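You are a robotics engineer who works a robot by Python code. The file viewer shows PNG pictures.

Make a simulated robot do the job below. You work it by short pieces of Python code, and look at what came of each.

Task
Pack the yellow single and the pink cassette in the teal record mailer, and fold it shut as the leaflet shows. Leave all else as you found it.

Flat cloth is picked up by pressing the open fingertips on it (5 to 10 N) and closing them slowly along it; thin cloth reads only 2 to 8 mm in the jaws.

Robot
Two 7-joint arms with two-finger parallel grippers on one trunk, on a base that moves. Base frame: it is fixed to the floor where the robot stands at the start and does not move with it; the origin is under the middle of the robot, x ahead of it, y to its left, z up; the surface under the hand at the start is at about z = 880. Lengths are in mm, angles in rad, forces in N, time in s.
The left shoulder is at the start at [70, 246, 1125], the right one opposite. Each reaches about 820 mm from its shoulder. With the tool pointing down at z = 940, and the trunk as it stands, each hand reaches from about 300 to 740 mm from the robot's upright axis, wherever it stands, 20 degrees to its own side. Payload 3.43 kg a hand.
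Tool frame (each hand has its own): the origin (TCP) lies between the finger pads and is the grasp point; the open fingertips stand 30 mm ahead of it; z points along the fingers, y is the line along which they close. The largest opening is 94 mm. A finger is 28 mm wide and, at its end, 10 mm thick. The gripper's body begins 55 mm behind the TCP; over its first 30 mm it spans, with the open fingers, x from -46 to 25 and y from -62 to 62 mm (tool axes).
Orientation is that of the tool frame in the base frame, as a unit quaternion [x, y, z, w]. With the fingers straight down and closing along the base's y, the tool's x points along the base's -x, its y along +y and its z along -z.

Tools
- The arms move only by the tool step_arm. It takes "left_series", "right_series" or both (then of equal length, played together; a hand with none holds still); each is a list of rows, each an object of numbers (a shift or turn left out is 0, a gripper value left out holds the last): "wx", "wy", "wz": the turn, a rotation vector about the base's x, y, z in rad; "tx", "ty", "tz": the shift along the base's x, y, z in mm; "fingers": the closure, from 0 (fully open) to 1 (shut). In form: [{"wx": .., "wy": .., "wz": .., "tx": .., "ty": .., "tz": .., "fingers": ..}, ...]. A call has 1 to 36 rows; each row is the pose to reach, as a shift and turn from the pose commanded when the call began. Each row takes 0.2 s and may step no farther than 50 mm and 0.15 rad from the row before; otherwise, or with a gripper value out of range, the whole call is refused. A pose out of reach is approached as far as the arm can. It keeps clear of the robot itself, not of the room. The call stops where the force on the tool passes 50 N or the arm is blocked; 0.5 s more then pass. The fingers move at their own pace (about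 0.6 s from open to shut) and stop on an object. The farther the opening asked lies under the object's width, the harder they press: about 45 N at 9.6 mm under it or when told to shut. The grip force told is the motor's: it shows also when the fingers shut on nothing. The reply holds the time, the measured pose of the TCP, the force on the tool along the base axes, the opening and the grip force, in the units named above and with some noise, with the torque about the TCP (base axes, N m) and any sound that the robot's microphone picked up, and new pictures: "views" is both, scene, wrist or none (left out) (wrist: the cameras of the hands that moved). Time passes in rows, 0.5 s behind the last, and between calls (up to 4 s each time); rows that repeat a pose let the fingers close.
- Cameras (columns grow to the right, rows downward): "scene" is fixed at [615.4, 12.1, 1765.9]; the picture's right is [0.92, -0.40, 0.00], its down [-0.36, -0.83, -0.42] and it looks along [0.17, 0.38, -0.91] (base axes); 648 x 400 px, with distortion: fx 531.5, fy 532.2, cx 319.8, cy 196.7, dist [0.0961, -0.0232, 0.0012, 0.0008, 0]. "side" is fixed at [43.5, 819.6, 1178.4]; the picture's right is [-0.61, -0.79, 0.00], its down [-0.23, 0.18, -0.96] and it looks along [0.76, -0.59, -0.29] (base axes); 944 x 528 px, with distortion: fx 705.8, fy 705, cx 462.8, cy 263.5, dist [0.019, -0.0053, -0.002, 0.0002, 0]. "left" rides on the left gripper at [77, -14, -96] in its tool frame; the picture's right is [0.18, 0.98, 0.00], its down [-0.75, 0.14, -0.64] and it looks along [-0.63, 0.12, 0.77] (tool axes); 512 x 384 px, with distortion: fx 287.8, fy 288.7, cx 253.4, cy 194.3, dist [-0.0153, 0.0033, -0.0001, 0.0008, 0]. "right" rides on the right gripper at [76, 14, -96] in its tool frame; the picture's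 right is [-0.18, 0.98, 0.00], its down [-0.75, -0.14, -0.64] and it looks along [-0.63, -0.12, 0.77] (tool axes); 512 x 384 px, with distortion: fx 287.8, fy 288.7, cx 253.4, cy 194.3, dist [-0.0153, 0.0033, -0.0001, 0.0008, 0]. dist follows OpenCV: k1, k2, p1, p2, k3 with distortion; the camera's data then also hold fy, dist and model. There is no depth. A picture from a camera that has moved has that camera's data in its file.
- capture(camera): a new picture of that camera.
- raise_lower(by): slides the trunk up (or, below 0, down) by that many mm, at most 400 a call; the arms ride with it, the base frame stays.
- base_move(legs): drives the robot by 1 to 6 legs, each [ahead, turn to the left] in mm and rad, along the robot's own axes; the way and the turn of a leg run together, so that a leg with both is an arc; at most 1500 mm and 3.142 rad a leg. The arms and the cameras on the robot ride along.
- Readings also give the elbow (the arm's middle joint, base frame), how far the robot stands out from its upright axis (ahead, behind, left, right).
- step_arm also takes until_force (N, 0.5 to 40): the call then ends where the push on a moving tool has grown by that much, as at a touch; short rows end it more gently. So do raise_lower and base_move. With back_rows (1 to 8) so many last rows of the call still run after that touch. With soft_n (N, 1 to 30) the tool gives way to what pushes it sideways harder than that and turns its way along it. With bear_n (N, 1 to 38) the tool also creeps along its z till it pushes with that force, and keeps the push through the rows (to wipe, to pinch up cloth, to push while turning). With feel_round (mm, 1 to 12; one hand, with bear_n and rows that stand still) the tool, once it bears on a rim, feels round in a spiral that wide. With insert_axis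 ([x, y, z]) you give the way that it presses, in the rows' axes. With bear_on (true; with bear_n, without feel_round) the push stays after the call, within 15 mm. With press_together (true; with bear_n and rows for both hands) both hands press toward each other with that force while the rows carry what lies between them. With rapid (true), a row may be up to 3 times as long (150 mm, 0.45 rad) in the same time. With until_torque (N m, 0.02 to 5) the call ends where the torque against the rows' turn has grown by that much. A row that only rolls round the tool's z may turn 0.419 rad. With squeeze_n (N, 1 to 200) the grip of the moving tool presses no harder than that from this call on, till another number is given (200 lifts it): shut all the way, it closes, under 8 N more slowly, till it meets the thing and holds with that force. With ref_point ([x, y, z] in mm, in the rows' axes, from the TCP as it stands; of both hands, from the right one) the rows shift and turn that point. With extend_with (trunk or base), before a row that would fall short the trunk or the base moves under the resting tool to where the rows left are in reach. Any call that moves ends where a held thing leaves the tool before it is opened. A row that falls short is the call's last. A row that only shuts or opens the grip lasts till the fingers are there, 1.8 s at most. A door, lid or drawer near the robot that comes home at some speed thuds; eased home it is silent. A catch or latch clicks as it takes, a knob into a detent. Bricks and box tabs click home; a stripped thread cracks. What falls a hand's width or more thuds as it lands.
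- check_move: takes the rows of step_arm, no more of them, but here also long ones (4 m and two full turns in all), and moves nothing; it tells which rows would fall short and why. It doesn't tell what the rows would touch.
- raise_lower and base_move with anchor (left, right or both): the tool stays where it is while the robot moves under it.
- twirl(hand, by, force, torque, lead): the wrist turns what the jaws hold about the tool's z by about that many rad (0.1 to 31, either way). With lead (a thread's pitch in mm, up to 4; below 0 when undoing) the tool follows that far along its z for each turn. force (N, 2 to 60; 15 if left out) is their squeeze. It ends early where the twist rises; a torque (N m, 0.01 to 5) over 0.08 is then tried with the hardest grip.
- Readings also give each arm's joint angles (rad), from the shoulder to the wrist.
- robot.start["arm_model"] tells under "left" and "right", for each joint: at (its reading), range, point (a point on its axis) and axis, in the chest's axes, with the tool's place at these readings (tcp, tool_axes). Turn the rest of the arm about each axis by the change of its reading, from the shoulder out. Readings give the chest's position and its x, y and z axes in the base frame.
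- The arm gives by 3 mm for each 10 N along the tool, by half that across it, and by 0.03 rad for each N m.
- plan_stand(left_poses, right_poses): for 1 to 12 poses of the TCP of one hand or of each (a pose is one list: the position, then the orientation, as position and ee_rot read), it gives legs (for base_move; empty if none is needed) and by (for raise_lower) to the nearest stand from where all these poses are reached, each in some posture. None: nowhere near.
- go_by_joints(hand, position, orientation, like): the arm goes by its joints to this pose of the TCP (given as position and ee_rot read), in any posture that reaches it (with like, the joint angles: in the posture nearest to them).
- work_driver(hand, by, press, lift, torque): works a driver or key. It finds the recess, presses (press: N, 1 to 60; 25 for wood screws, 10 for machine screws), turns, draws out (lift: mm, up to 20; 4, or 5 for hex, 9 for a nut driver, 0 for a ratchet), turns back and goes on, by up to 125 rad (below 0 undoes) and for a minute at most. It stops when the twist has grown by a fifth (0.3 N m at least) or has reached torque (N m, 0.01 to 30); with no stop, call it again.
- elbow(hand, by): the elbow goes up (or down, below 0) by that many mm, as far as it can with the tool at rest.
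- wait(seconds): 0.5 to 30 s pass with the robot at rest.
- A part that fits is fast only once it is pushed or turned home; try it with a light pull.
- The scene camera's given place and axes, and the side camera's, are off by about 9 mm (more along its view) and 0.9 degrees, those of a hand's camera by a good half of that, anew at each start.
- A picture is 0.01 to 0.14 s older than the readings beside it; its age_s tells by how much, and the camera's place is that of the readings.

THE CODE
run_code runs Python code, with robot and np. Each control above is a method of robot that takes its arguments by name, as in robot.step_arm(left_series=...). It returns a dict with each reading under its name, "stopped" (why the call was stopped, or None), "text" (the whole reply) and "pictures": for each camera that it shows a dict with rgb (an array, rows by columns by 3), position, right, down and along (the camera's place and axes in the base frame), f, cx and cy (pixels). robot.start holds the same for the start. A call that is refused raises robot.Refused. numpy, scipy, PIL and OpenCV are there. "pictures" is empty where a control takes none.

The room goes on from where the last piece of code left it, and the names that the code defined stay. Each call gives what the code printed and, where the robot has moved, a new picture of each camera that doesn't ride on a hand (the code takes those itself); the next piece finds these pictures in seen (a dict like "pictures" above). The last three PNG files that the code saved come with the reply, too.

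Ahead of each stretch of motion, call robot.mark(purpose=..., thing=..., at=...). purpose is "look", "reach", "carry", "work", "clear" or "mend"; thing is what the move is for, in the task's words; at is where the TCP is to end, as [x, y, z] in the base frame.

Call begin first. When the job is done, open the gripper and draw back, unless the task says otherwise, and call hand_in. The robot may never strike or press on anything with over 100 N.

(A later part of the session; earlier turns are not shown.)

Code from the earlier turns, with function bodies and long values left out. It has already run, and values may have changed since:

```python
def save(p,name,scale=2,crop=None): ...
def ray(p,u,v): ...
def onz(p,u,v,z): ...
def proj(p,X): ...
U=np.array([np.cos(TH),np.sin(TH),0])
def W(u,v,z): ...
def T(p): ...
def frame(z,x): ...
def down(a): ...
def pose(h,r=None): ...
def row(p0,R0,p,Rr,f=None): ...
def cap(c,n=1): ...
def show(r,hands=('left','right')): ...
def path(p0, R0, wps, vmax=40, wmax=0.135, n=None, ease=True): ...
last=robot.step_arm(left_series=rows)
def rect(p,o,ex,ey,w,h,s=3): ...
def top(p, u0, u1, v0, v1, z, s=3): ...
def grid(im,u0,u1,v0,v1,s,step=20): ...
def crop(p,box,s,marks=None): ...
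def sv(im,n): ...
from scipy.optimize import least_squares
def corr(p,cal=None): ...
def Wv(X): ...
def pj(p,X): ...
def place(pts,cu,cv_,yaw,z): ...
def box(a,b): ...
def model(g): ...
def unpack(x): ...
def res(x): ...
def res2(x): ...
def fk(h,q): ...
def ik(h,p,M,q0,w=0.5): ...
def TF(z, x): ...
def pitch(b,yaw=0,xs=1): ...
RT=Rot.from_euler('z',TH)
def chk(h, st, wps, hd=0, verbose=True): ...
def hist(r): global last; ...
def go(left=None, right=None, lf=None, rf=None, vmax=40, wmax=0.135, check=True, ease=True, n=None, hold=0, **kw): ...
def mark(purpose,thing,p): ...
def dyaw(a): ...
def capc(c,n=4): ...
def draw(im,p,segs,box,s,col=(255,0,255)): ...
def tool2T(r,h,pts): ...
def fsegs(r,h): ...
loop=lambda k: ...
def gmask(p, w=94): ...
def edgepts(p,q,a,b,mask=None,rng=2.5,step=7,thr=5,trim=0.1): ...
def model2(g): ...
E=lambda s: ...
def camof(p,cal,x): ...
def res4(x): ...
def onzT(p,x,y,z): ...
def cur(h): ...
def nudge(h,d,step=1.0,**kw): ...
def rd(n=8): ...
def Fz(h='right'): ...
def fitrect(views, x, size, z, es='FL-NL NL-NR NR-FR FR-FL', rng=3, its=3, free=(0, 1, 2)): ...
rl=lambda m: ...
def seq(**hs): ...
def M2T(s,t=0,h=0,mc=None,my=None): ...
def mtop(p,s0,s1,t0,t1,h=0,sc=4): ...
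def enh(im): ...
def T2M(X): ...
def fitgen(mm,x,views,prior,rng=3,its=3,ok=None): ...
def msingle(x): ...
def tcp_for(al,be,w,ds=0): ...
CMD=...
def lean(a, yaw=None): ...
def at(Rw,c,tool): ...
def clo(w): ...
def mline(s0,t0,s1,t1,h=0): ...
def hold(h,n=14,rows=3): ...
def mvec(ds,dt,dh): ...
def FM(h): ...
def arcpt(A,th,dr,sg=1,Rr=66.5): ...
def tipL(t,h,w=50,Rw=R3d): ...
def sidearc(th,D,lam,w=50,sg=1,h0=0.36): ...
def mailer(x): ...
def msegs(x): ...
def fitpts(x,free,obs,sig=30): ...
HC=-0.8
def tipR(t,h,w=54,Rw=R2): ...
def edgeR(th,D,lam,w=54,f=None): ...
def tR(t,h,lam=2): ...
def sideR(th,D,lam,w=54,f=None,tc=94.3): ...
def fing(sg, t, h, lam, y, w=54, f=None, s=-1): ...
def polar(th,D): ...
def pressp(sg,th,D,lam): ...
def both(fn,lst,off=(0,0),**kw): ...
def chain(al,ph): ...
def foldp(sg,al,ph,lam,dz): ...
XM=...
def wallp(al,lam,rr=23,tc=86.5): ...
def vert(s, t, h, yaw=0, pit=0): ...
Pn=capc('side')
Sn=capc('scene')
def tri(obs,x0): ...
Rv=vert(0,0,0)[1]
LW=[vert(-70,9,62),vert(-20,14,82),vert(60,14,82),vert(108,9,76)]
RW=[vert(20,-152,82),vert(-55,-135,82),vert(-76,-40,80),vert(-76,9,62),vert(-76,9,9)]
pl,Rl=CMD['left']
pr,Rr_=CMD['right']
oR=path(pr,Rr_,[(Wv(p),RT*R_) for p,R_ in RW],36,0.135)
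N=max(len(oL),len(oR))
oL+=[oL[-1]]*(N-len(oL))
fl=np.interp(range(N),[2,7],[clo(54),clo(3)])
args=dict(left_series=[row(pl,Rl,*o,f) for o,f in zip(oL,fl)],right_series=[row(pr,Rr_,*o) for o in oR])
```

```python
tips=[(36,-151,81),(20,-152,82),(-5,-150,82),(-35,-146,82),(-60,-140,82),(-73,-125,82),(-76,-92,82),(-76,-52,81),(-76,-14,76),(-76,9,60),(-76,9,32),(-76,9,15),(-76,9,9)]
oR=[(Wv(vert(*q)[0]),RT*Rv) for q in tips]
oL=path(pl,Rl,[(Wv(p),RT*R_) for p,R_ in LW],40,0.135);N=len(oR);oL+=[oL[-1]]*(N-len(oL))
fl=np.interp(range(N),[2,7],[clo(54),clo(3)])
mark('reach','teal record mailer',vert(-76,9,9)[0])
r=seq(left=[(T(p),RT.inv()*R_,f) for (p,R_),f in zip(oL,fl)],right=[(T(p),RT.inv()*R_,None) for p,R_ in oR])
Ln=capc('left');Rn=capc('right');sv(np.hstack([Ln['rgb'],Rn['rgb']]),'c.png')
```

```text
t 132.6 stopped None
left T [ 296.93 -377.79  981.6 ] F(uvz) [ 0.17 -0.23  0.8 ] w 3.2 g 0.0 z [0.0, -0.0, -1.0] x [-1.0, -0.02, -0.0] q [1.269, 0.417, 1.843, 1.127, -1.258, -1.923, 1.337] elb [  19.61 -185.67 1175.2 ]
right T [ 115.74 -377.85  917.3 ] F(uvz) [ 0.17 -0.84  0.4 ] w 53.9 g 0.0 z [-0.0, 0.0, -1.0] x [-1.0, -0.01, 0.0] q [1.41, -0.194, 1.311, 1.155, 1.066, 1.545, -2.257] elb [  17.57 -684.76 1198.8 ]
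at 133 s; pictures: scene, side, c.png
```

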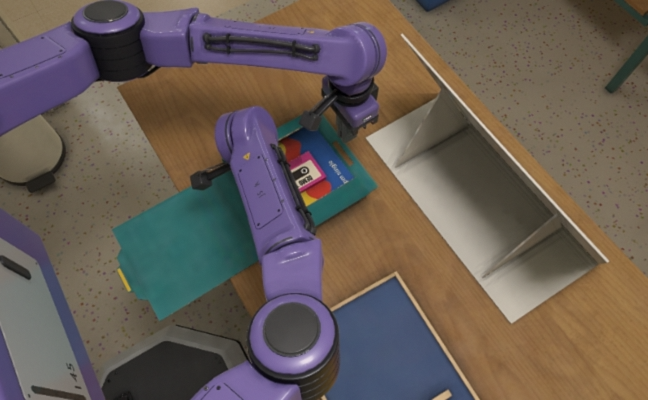

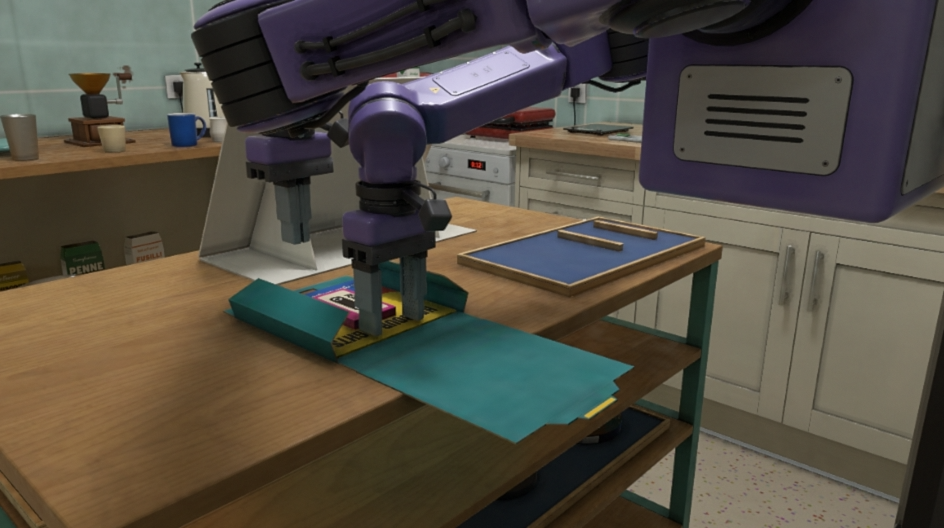

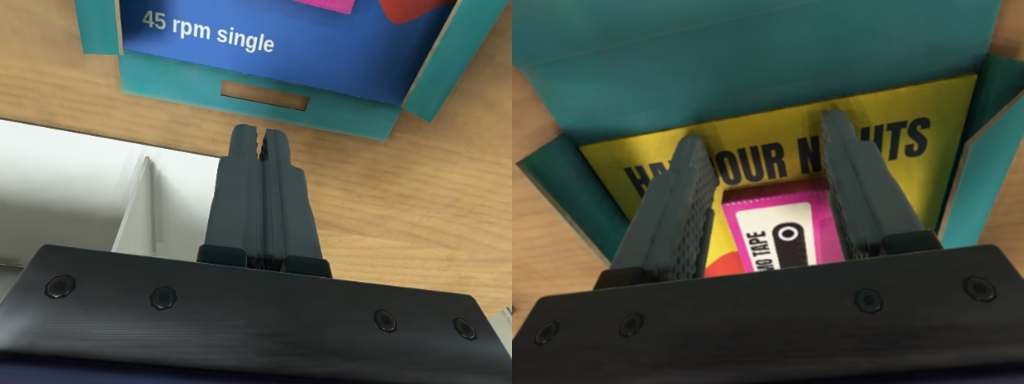

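```python
box_=(70,0,450,160)
im=crop(Ln,box_,4);sv(im,'a.png')
x=XM.copy();x[3:7]=[72,70,72,70]
im=draw(crop(Ln,box_,4),Ln,msegs(x),np.array(box_),4);sv(im,'b.png')
```

```text
at 133 s; pictures: a.png, b.png
```

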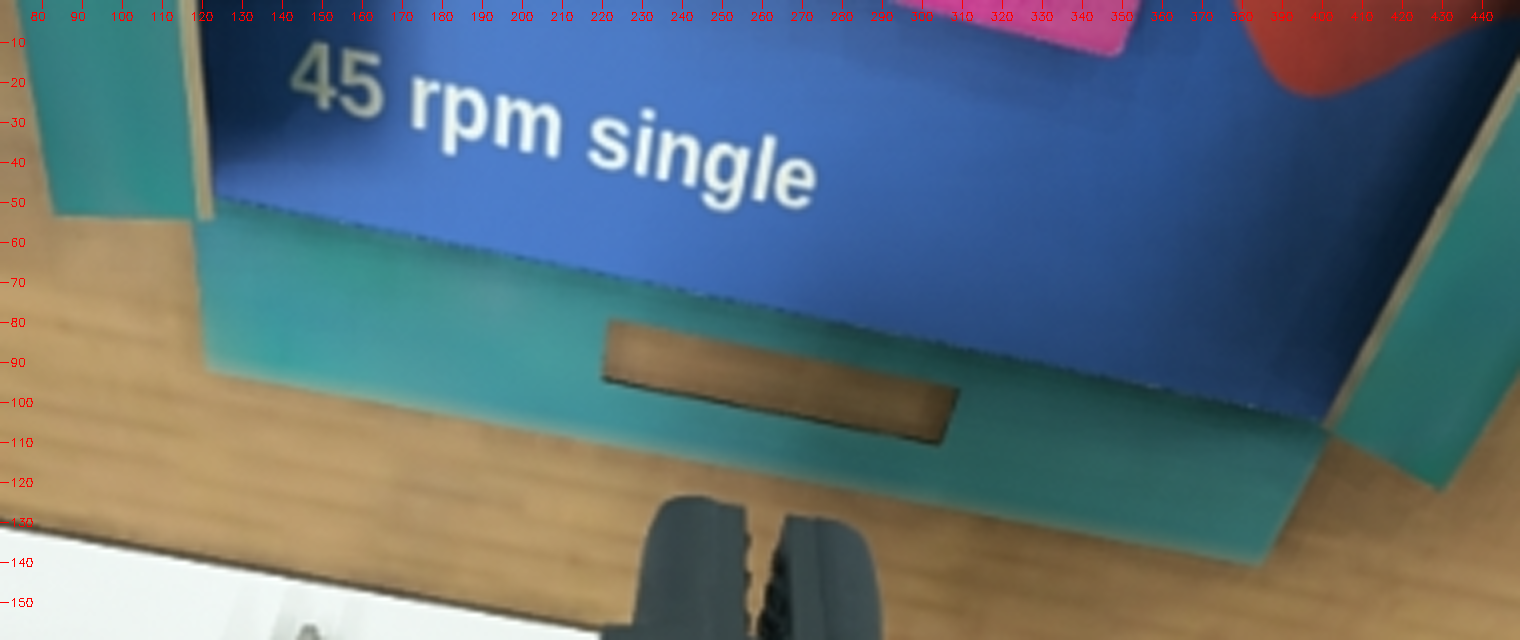

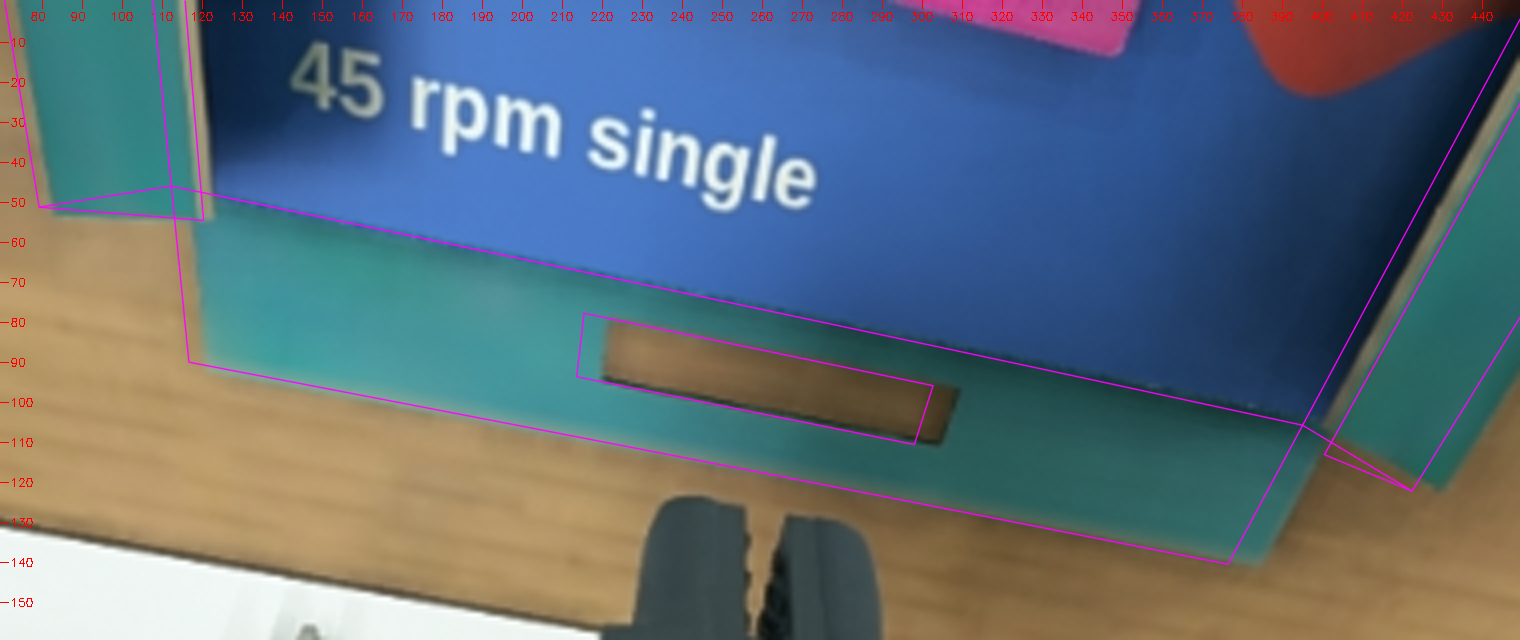

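```python
mark('work','teal record mailer',vert(-116,9,5)[0])
ds=[0,0,0,0,-4,-13,-24,-35,-44,-48,-44,-39,-39]
S_=mvec(1,0,0) if False else None
rows=[dict(tx=float(d*U[0]),ty=float(d*U[1]),tz=0.) for d in ds]
r=hist(robot.step_arm(right_series=rows,bear_n=22,bear_on=True,insert_axis=[0,0,-1]));CMD['right']=None;show(r);print(r['text'][-400:])
Ln=capc('left');Rn=capc('right');sv(np.hstack([Ln['rgb'],Rn['rgb']]),'c.png')
```

```text
t 135.4 stopped None
left T [ 294.65 -380.06  983.9 ] F(uvz) [-0.36 -0.35 -0.2 ] w 3.2 g 0.0 z [0.01, -0.0, -1.0] x [-1.0, -0.02, -0.01] q [1.269, 0.417, 1.843, 1.127, -1.258, -1.923, 1.337] elb [  19.61 -185.67 1175.2 ]
right T [  72.61 -375.96  914.7 ] F(uvz) [-2.82 -2.49 21.4 ] w 54.3 g 1.3 z [0.0, 0.0, -1.0] x [-1.0, -0.01, 0.0] q [1.412, -0.166, 1.293, 1.309, 1.033, 1.534, -2.119] elb [  16.5  -694.82 1201.5 ]
0.166, 1.293, 1.309, 1.033, 1.534, -2.119]
right_elbow: [623.8, 92.1, 1201.5]
right joints allow a turn about the tool's z of: [5.76, -0.873]
trunk travel left (down, up): [-830.0, 10.0]
robot x, y, heading: [259.9, 215.7, 0.134]
stands out: [668.0, 272.0, 412.0, 310.0]
chest position: [257.1, 216.4, 1251.0]
chest axes: [[0.9914, 0.1306, 0.0026], [-0.1306, 0.9914, 0.0009], [-0.0024, -0.0013, 1.0]]
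at 135 s; pictures: scene, side, c.png
```

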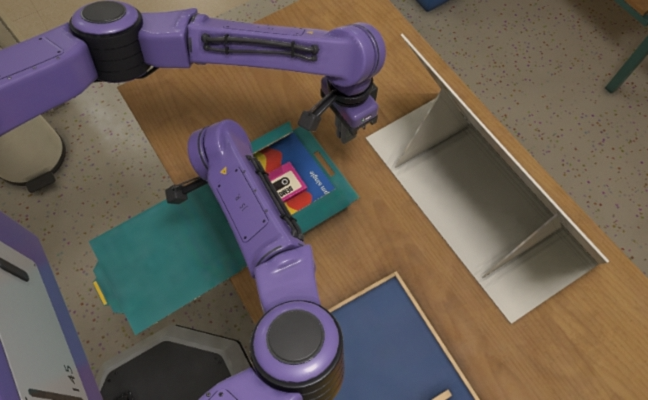

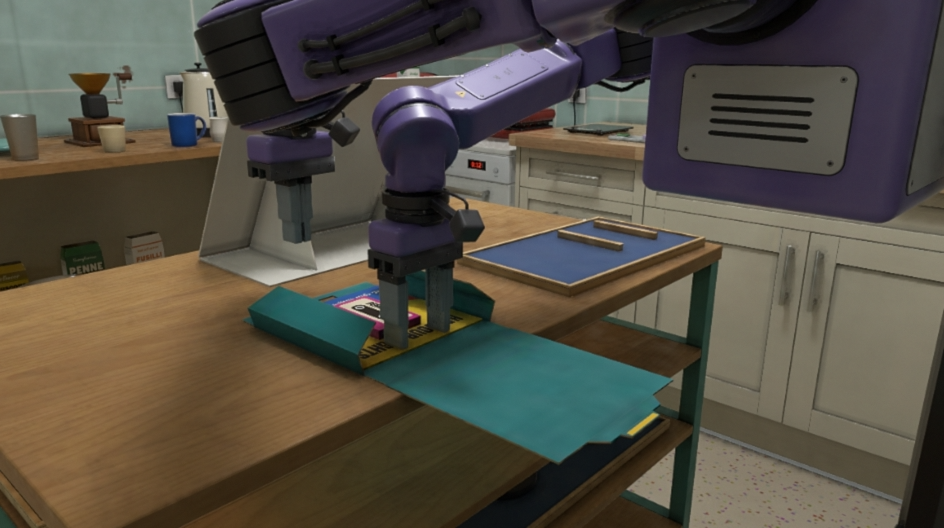

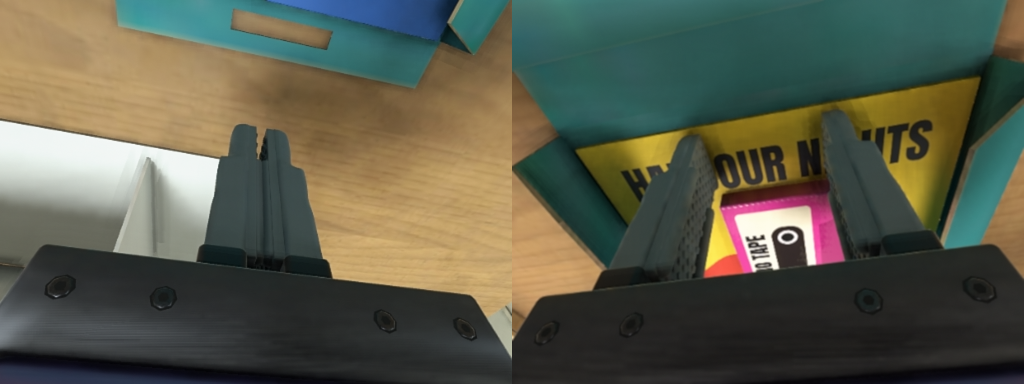

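```python
box_=(100,0,490,110)
sv(crop(Ln,box_,4),'a.png')
x=XM.copy();x[3:7]=[72,70,72,70];x[0]-=43;x[1]=12
x=fitpts(x,[0,1,2],[(Ln,{'fR':(117.5,25),'fL':(415,87),'s2R':(230.5,29),'s2L':(327,49.5),'s1L':(332,32)})])
sv(draw(crop(Ln,box_,4),Ln,msegs(x),np.array(box_),4),'b.png');print(T2M(T(last['left_position'])))
```

```text
x [-45.61  14.11  -0.1   72.    70.    72.    70.     0.     0.     0.     0.     0.  ] res [ 4.2  0.3 -3.3  0.   0.7 -0.3 -1.2  0.1  0.  -1.3]
[104.72   4.19 104.4 ]
at 135 s; pictures: a.png, b.png
```

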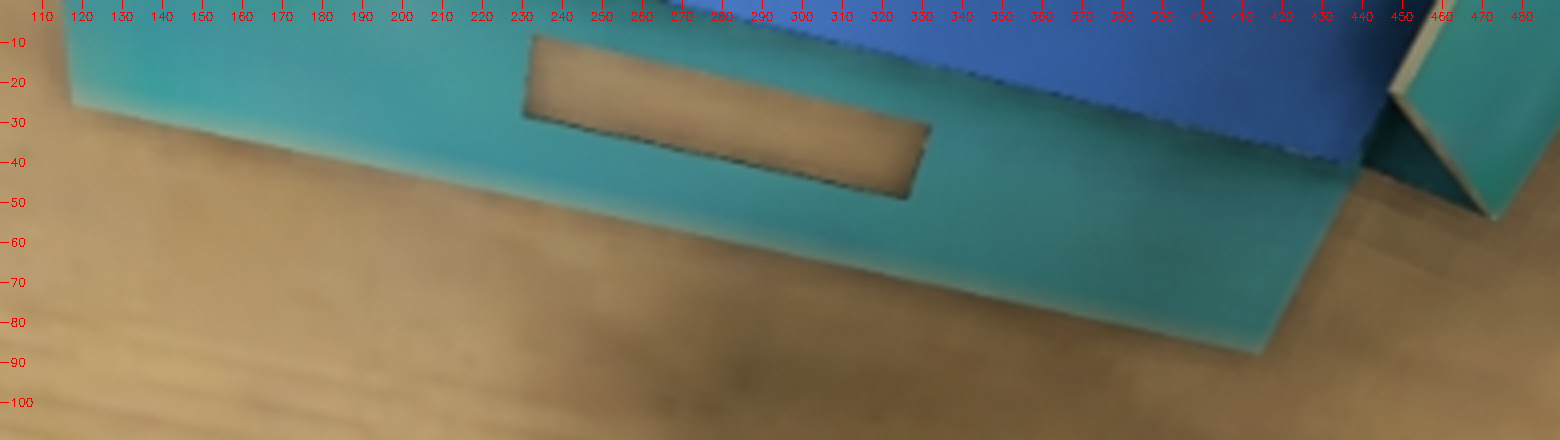

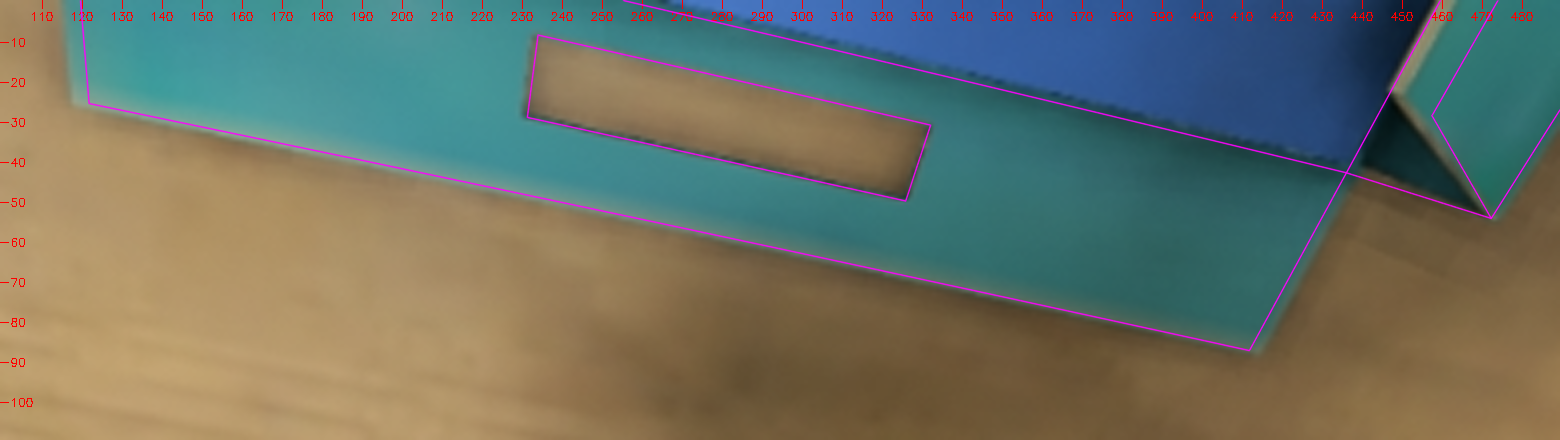

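```python
MC=M2T(-45.6,13,0);MY=0.8;XM=np.array([0,0,0,72,70,72,70,0,0,0,0,0.]);print(MC)
mark('reach','front wall of the teal record mailer',vert(142,0,1)[0])
r=go(left=[vert(146,3,40),vert(145,3,7)],vmax=30)
def tipM(h,pt=(0,0,30)):
    p,R_=pose(h);return T2M(T(p+R_.apply(pt)))
print('tip',tipM('left'),'lead',tipM('left',(14,0,30)),'cmd',T2M(cur('left')[0]))
r=nudge('left',(0,0,-9),step=1.0,until_force=2.5);print('tip',tipM('left'),'lead',tipM('left',(14,0,30)),FM('left'))
Ln=capc('left');box_=(130,20,400,190);sv(draw(crop(Ln,box_,5),Ln,msegs(XM)+fsegs(last,'left'),np.array(box_),5),'a.png')
```

```text
[ 144.19 -373.87  879.5 ]
t 137.4 stopped None
left T [ 290.34 -369.47  913.5 ] F(uvz) [-0.62 -0.1   0.2 ] w 3.2 g 0.1 z [0.01, -0.0, -1.0] x [-1.0, -0.02, -0.01] q [1.154, 0.414, 1.84, 1.084, -1.4, -1.772, 1.232] elb [  10.37 -189.08 1143.4 ]
tip [146.37   2.35   4.  ] lead [132.37   2.25   3.92] cmd [145.   3.  37.]
t 139.6 stopped stopped in row 8 (left hand): the force on the tool changed by as much as was asked; the commanded pose now lies on the row's line, as far along as the tool got
left T [ 288.62 -369.4   909.9 ] F(uvz) [-0.27 -1.07  0.5 ] w 2.9 g 0.1 z [0.01, -0.0, -1.0] x [-1.0, -0.02, -0.01] q [1.152, 0.41, 1.833, 1.075, -1.401, -1.759, 1.223] elb [   9.96 -185.27 1142.6 ]
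tip [144.66   2.44   0.4 ] lead [130.66   2.37   0.32] [-0.28 -1.07  0.5 ]
at 140 s; pictures: scene, side, a.png
```

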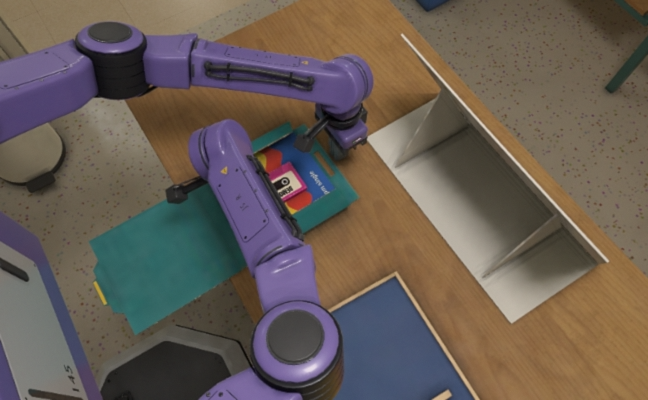

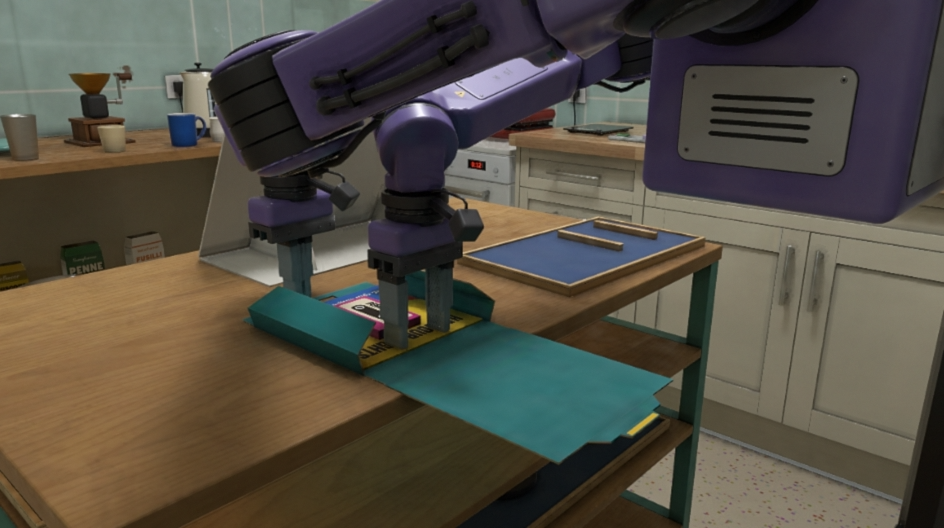

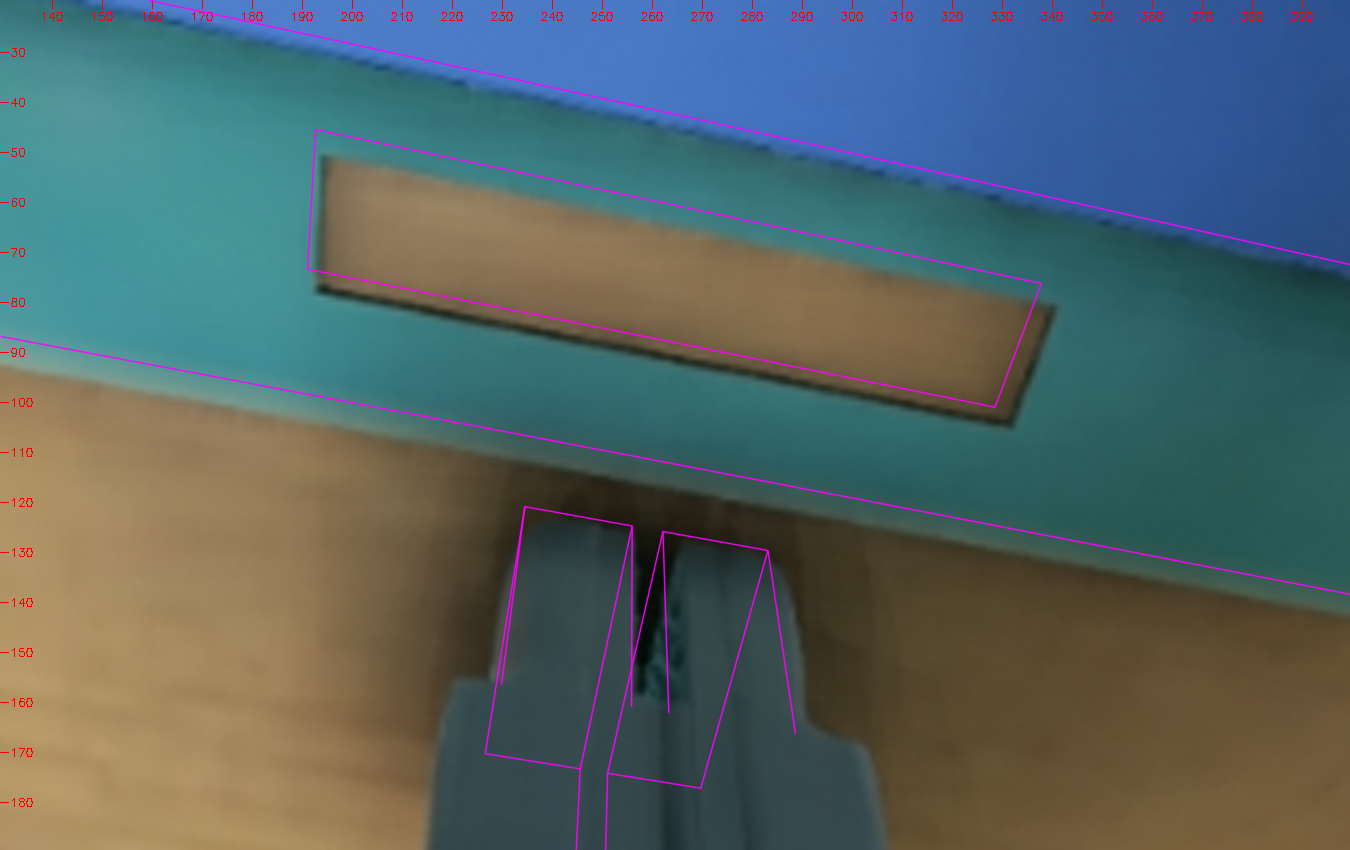

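```python
mark('work','front wall of the teal record mailer',vert(94,2,20)[0])
r=nudge('left',(-9.5,0,-0.7),step=3.2,hold=2);print('lead',tipM('left',(14,0,30)),FM('left'),r['left_torque'],'R',FM('right'))
Ln=capc('left');box_=(130,20,400,190);sv(draw(crop(Ln,box_,5),Ln,msegs(XM)+fsegs(last,'left'),np.array(box_),5),'a.png')
```

```text
t 140.8 stopped None
left T [ 283.07 -369.95  909.9 ] F(uvz) [ 9.82 -0.63  3.  ] w 3.1 g 0.1 z [0.01, -0.0, -1.0] x [-1.0, -0.02, -0.01] q [1.147, 0.443, 1.822, 1.138, -1.407, -1.751, 1.253] elb [   6.89 -179.63 1144.2 ]
lead [125.34   1.85   0.21] [ 9.81 -0.76  3.  ] [0.04, -0.23, 0.01] R [-6.28 -1.16 22.2 ]
at 141 s; pictures: scene, side, a.png
```

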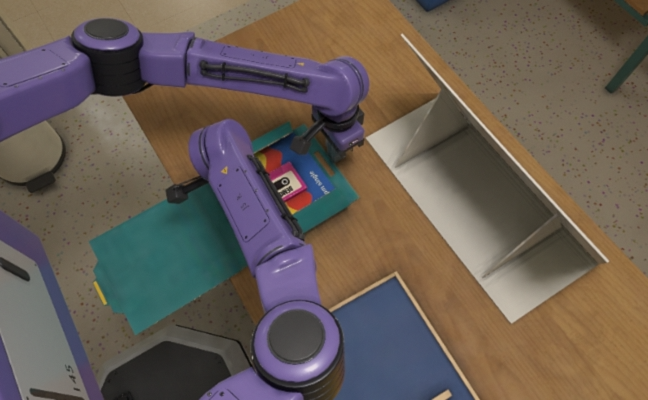

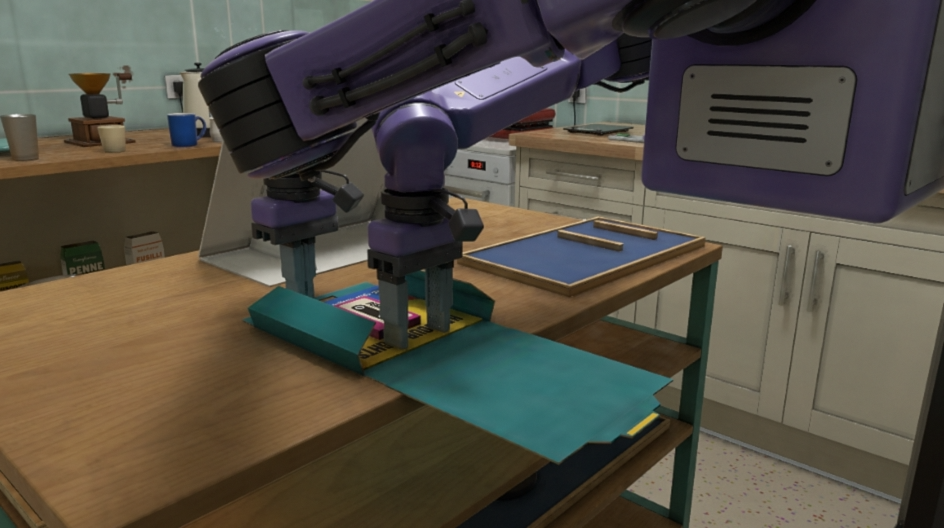

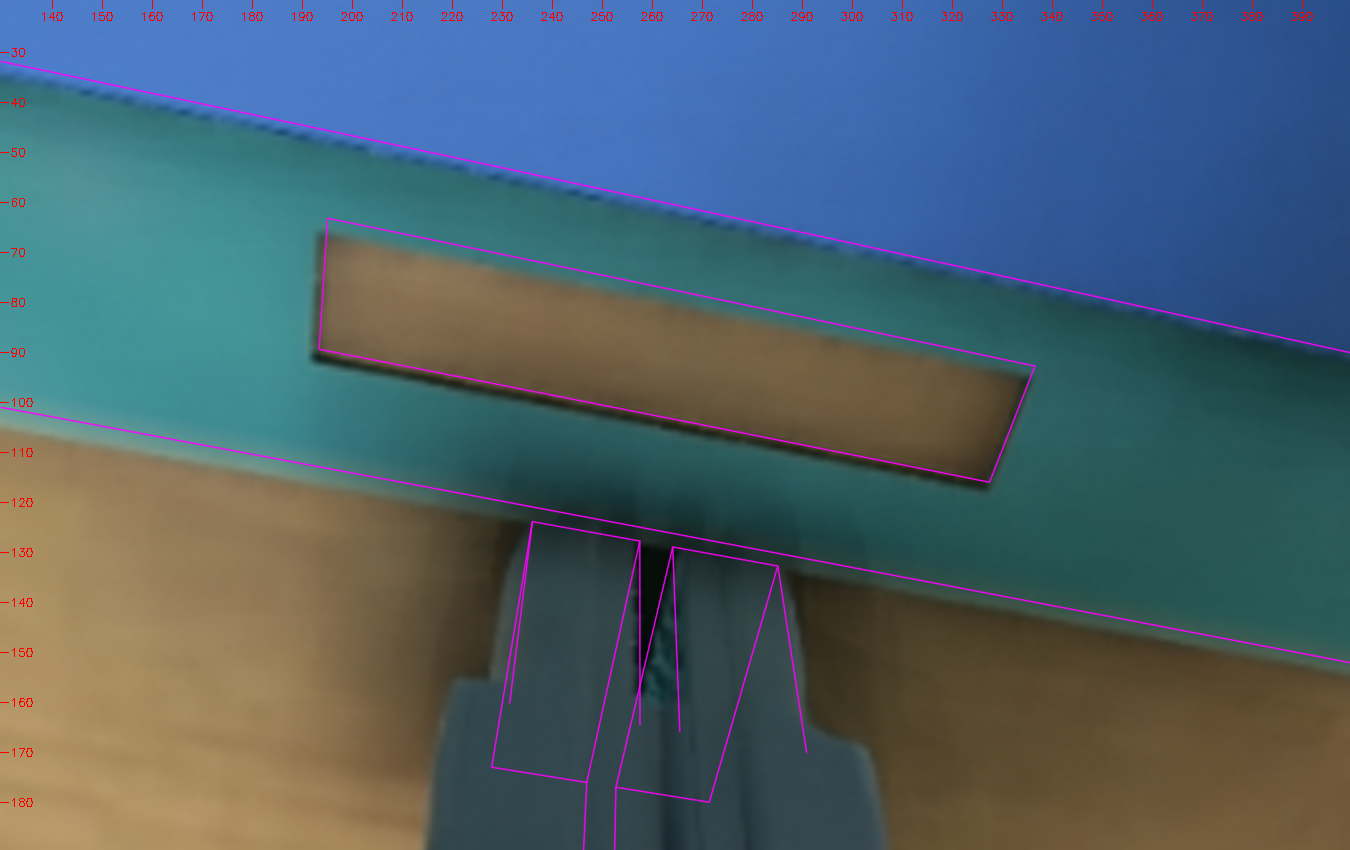

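```python
pc,Rc=cur('left');lead0=T2M(pc+Rc.apply((14,0,30)));print('cmd lead',lead0)
def fw(th,N,rad=28,Ft=3.9):
    a=np.radians(th);er=np.array([np.cos(a),np.sin(a)]);et=np.array([-np.sin(a),np.cos(a)])
    act=np.array([97.3,0.3+1.0])+rad*er-1.0*et
    F=N*er-Ft*min(1,th/27)*et
    c=act-F/np.array([2.3,3.3])
    return (*at(Rc,M2T(c[0],lead0[1],c[1]),(14,0,30)),None)
ths=[(3,11),(10,12),(20,12.5),(32,12.5),(44,12),(56,11),(66,10)]
for th,N in ths:print(th,T2M(fw(th,N)[0]+Rc.apply((14,0,30))))
r=seq(left=[fw(*q) for q in ths]);print('lead',tipM('left',(14,0,30)),FM('left'),r['left_torque'],'R',FM('right'))
Ln=capc('left');save(Ln,'a.png',2.5,(60,0,460,240))
```

```text
cmd lead [121.16   2.5   -0.38]
3 [120.53   2.5    1.72]
10 [119.8    2.5    4.98]
20 [118.42   2.5    9.46]
32 [116.07   2.5   14.28]
44 [113.21   2.5   18.36]
56 [109.71   2.5   21.85]
66 [106.28   2.5   24.18]
t 142.5 stopped None
left T [ 263.68 -370.96  933.8 ] F(uvz) [-0.18 -0.48 -0.5 ] w 3.1 g 0.0 z [0.01, -0.0, -1.0] x [-1.0, -0.02, -0.01] q [1.18, 0.51, 1.799, 1.276, -1.337, -1.81, 1.349] elb [   6.31 -158.79 1156.5 ]
lead [105.69   1.07  24.22] [-0.18 -0.48 -0.5 ] [-0.02, 0.03, -0.01] R [-4.53 -1.56 20.7 ]
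at 143 s; pictures: scene, side, a.png
```

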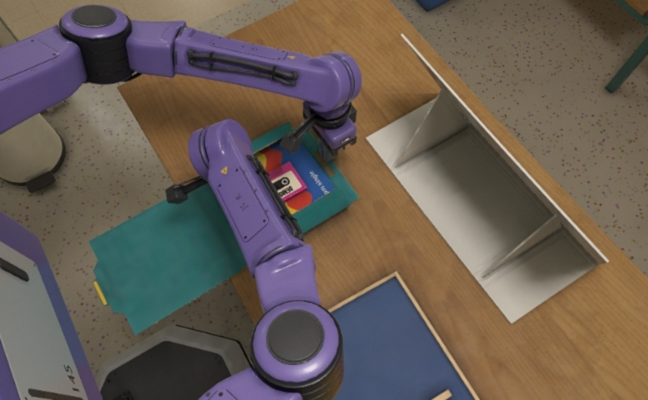

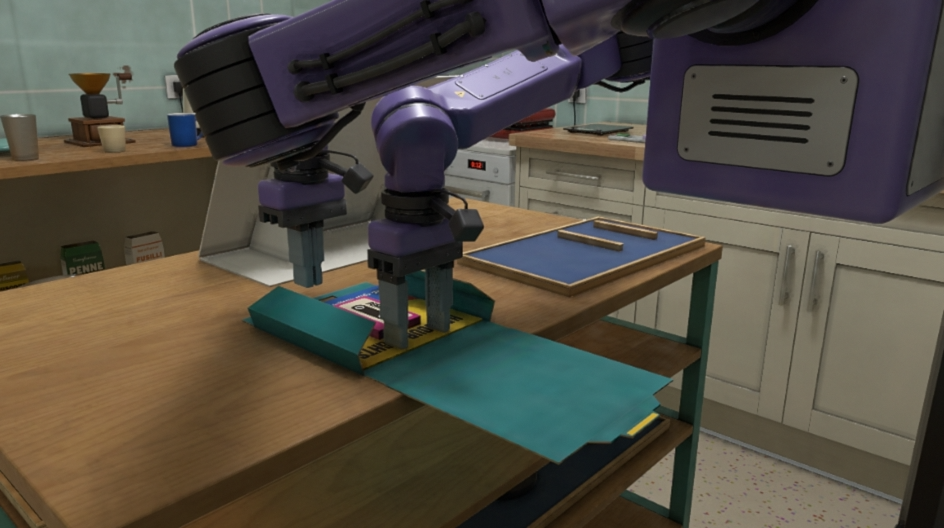

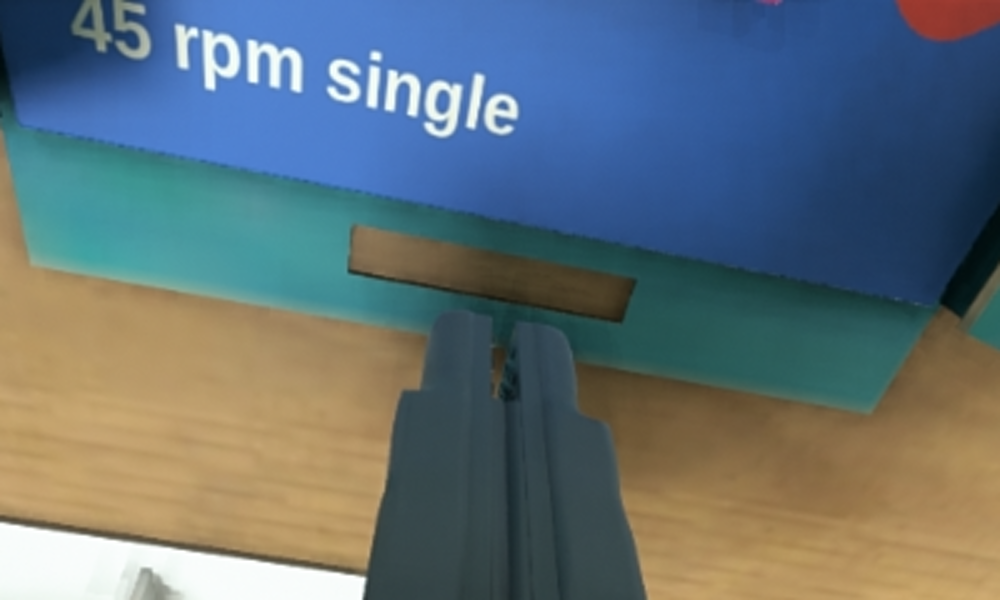

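```python
Pn=capc('side',8);Sn=capc('scene',8)
sv(crop(Ln,(50,30,460,190),4),'a.png');sv(crop(Pn,(230,260,400,350),8),'b.png');sv(crop(Sn,(270,105,380,215),8),'c.png')
```

```text
at 143 s; pictures: a.png, b.png, c.png
```

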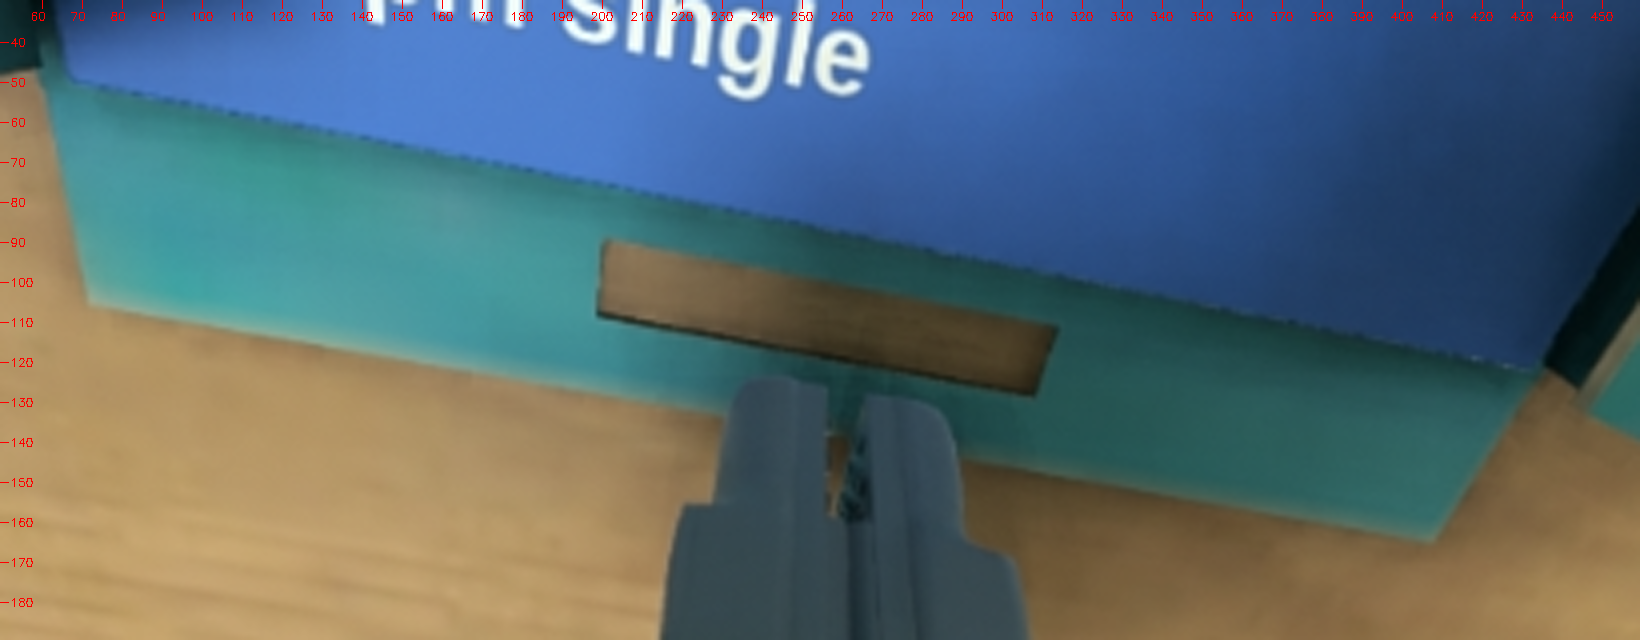

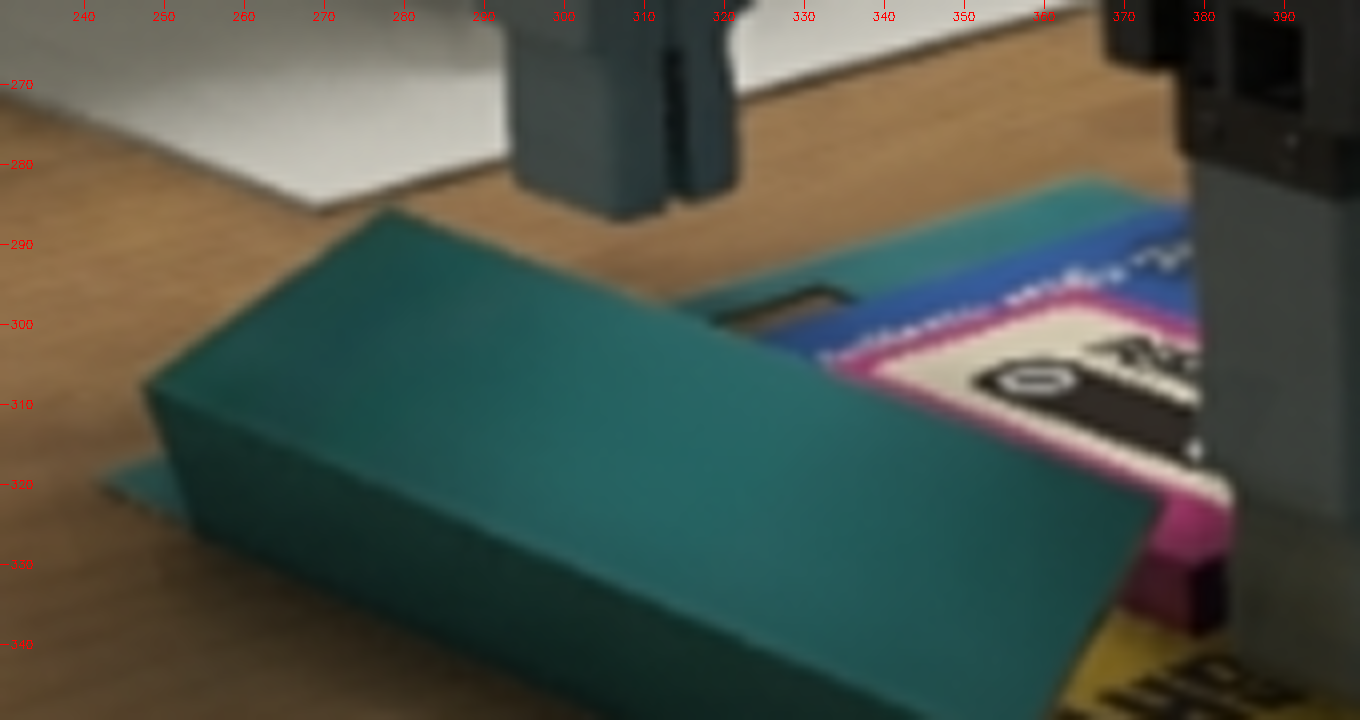

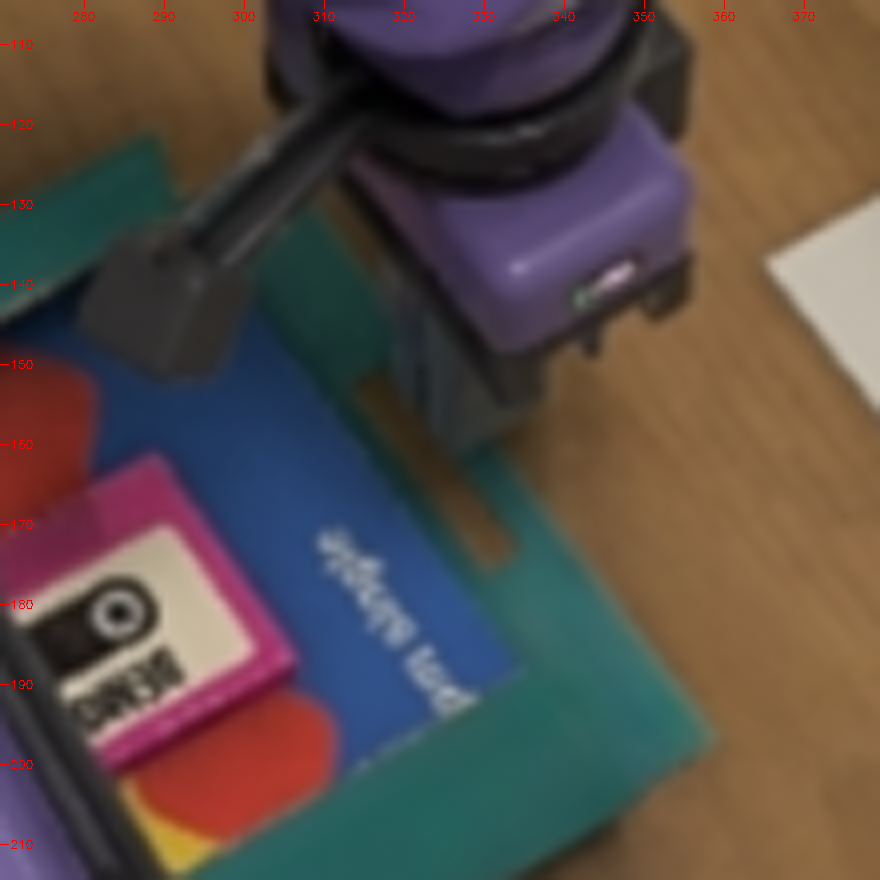

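```python
print(HC)
Ln=capc('left',10)
sv(np.vstack([crop(Ln,(40,30,120,120),10),]),'a.png');sv(crop(Ln,(390,100,470,180),10),'b.png');sv(crop(Ln,(185,80,325,140),10),'c.png')
```

```text
-0.8
at 143 s; pictures: a.png, b.png, c.png
```

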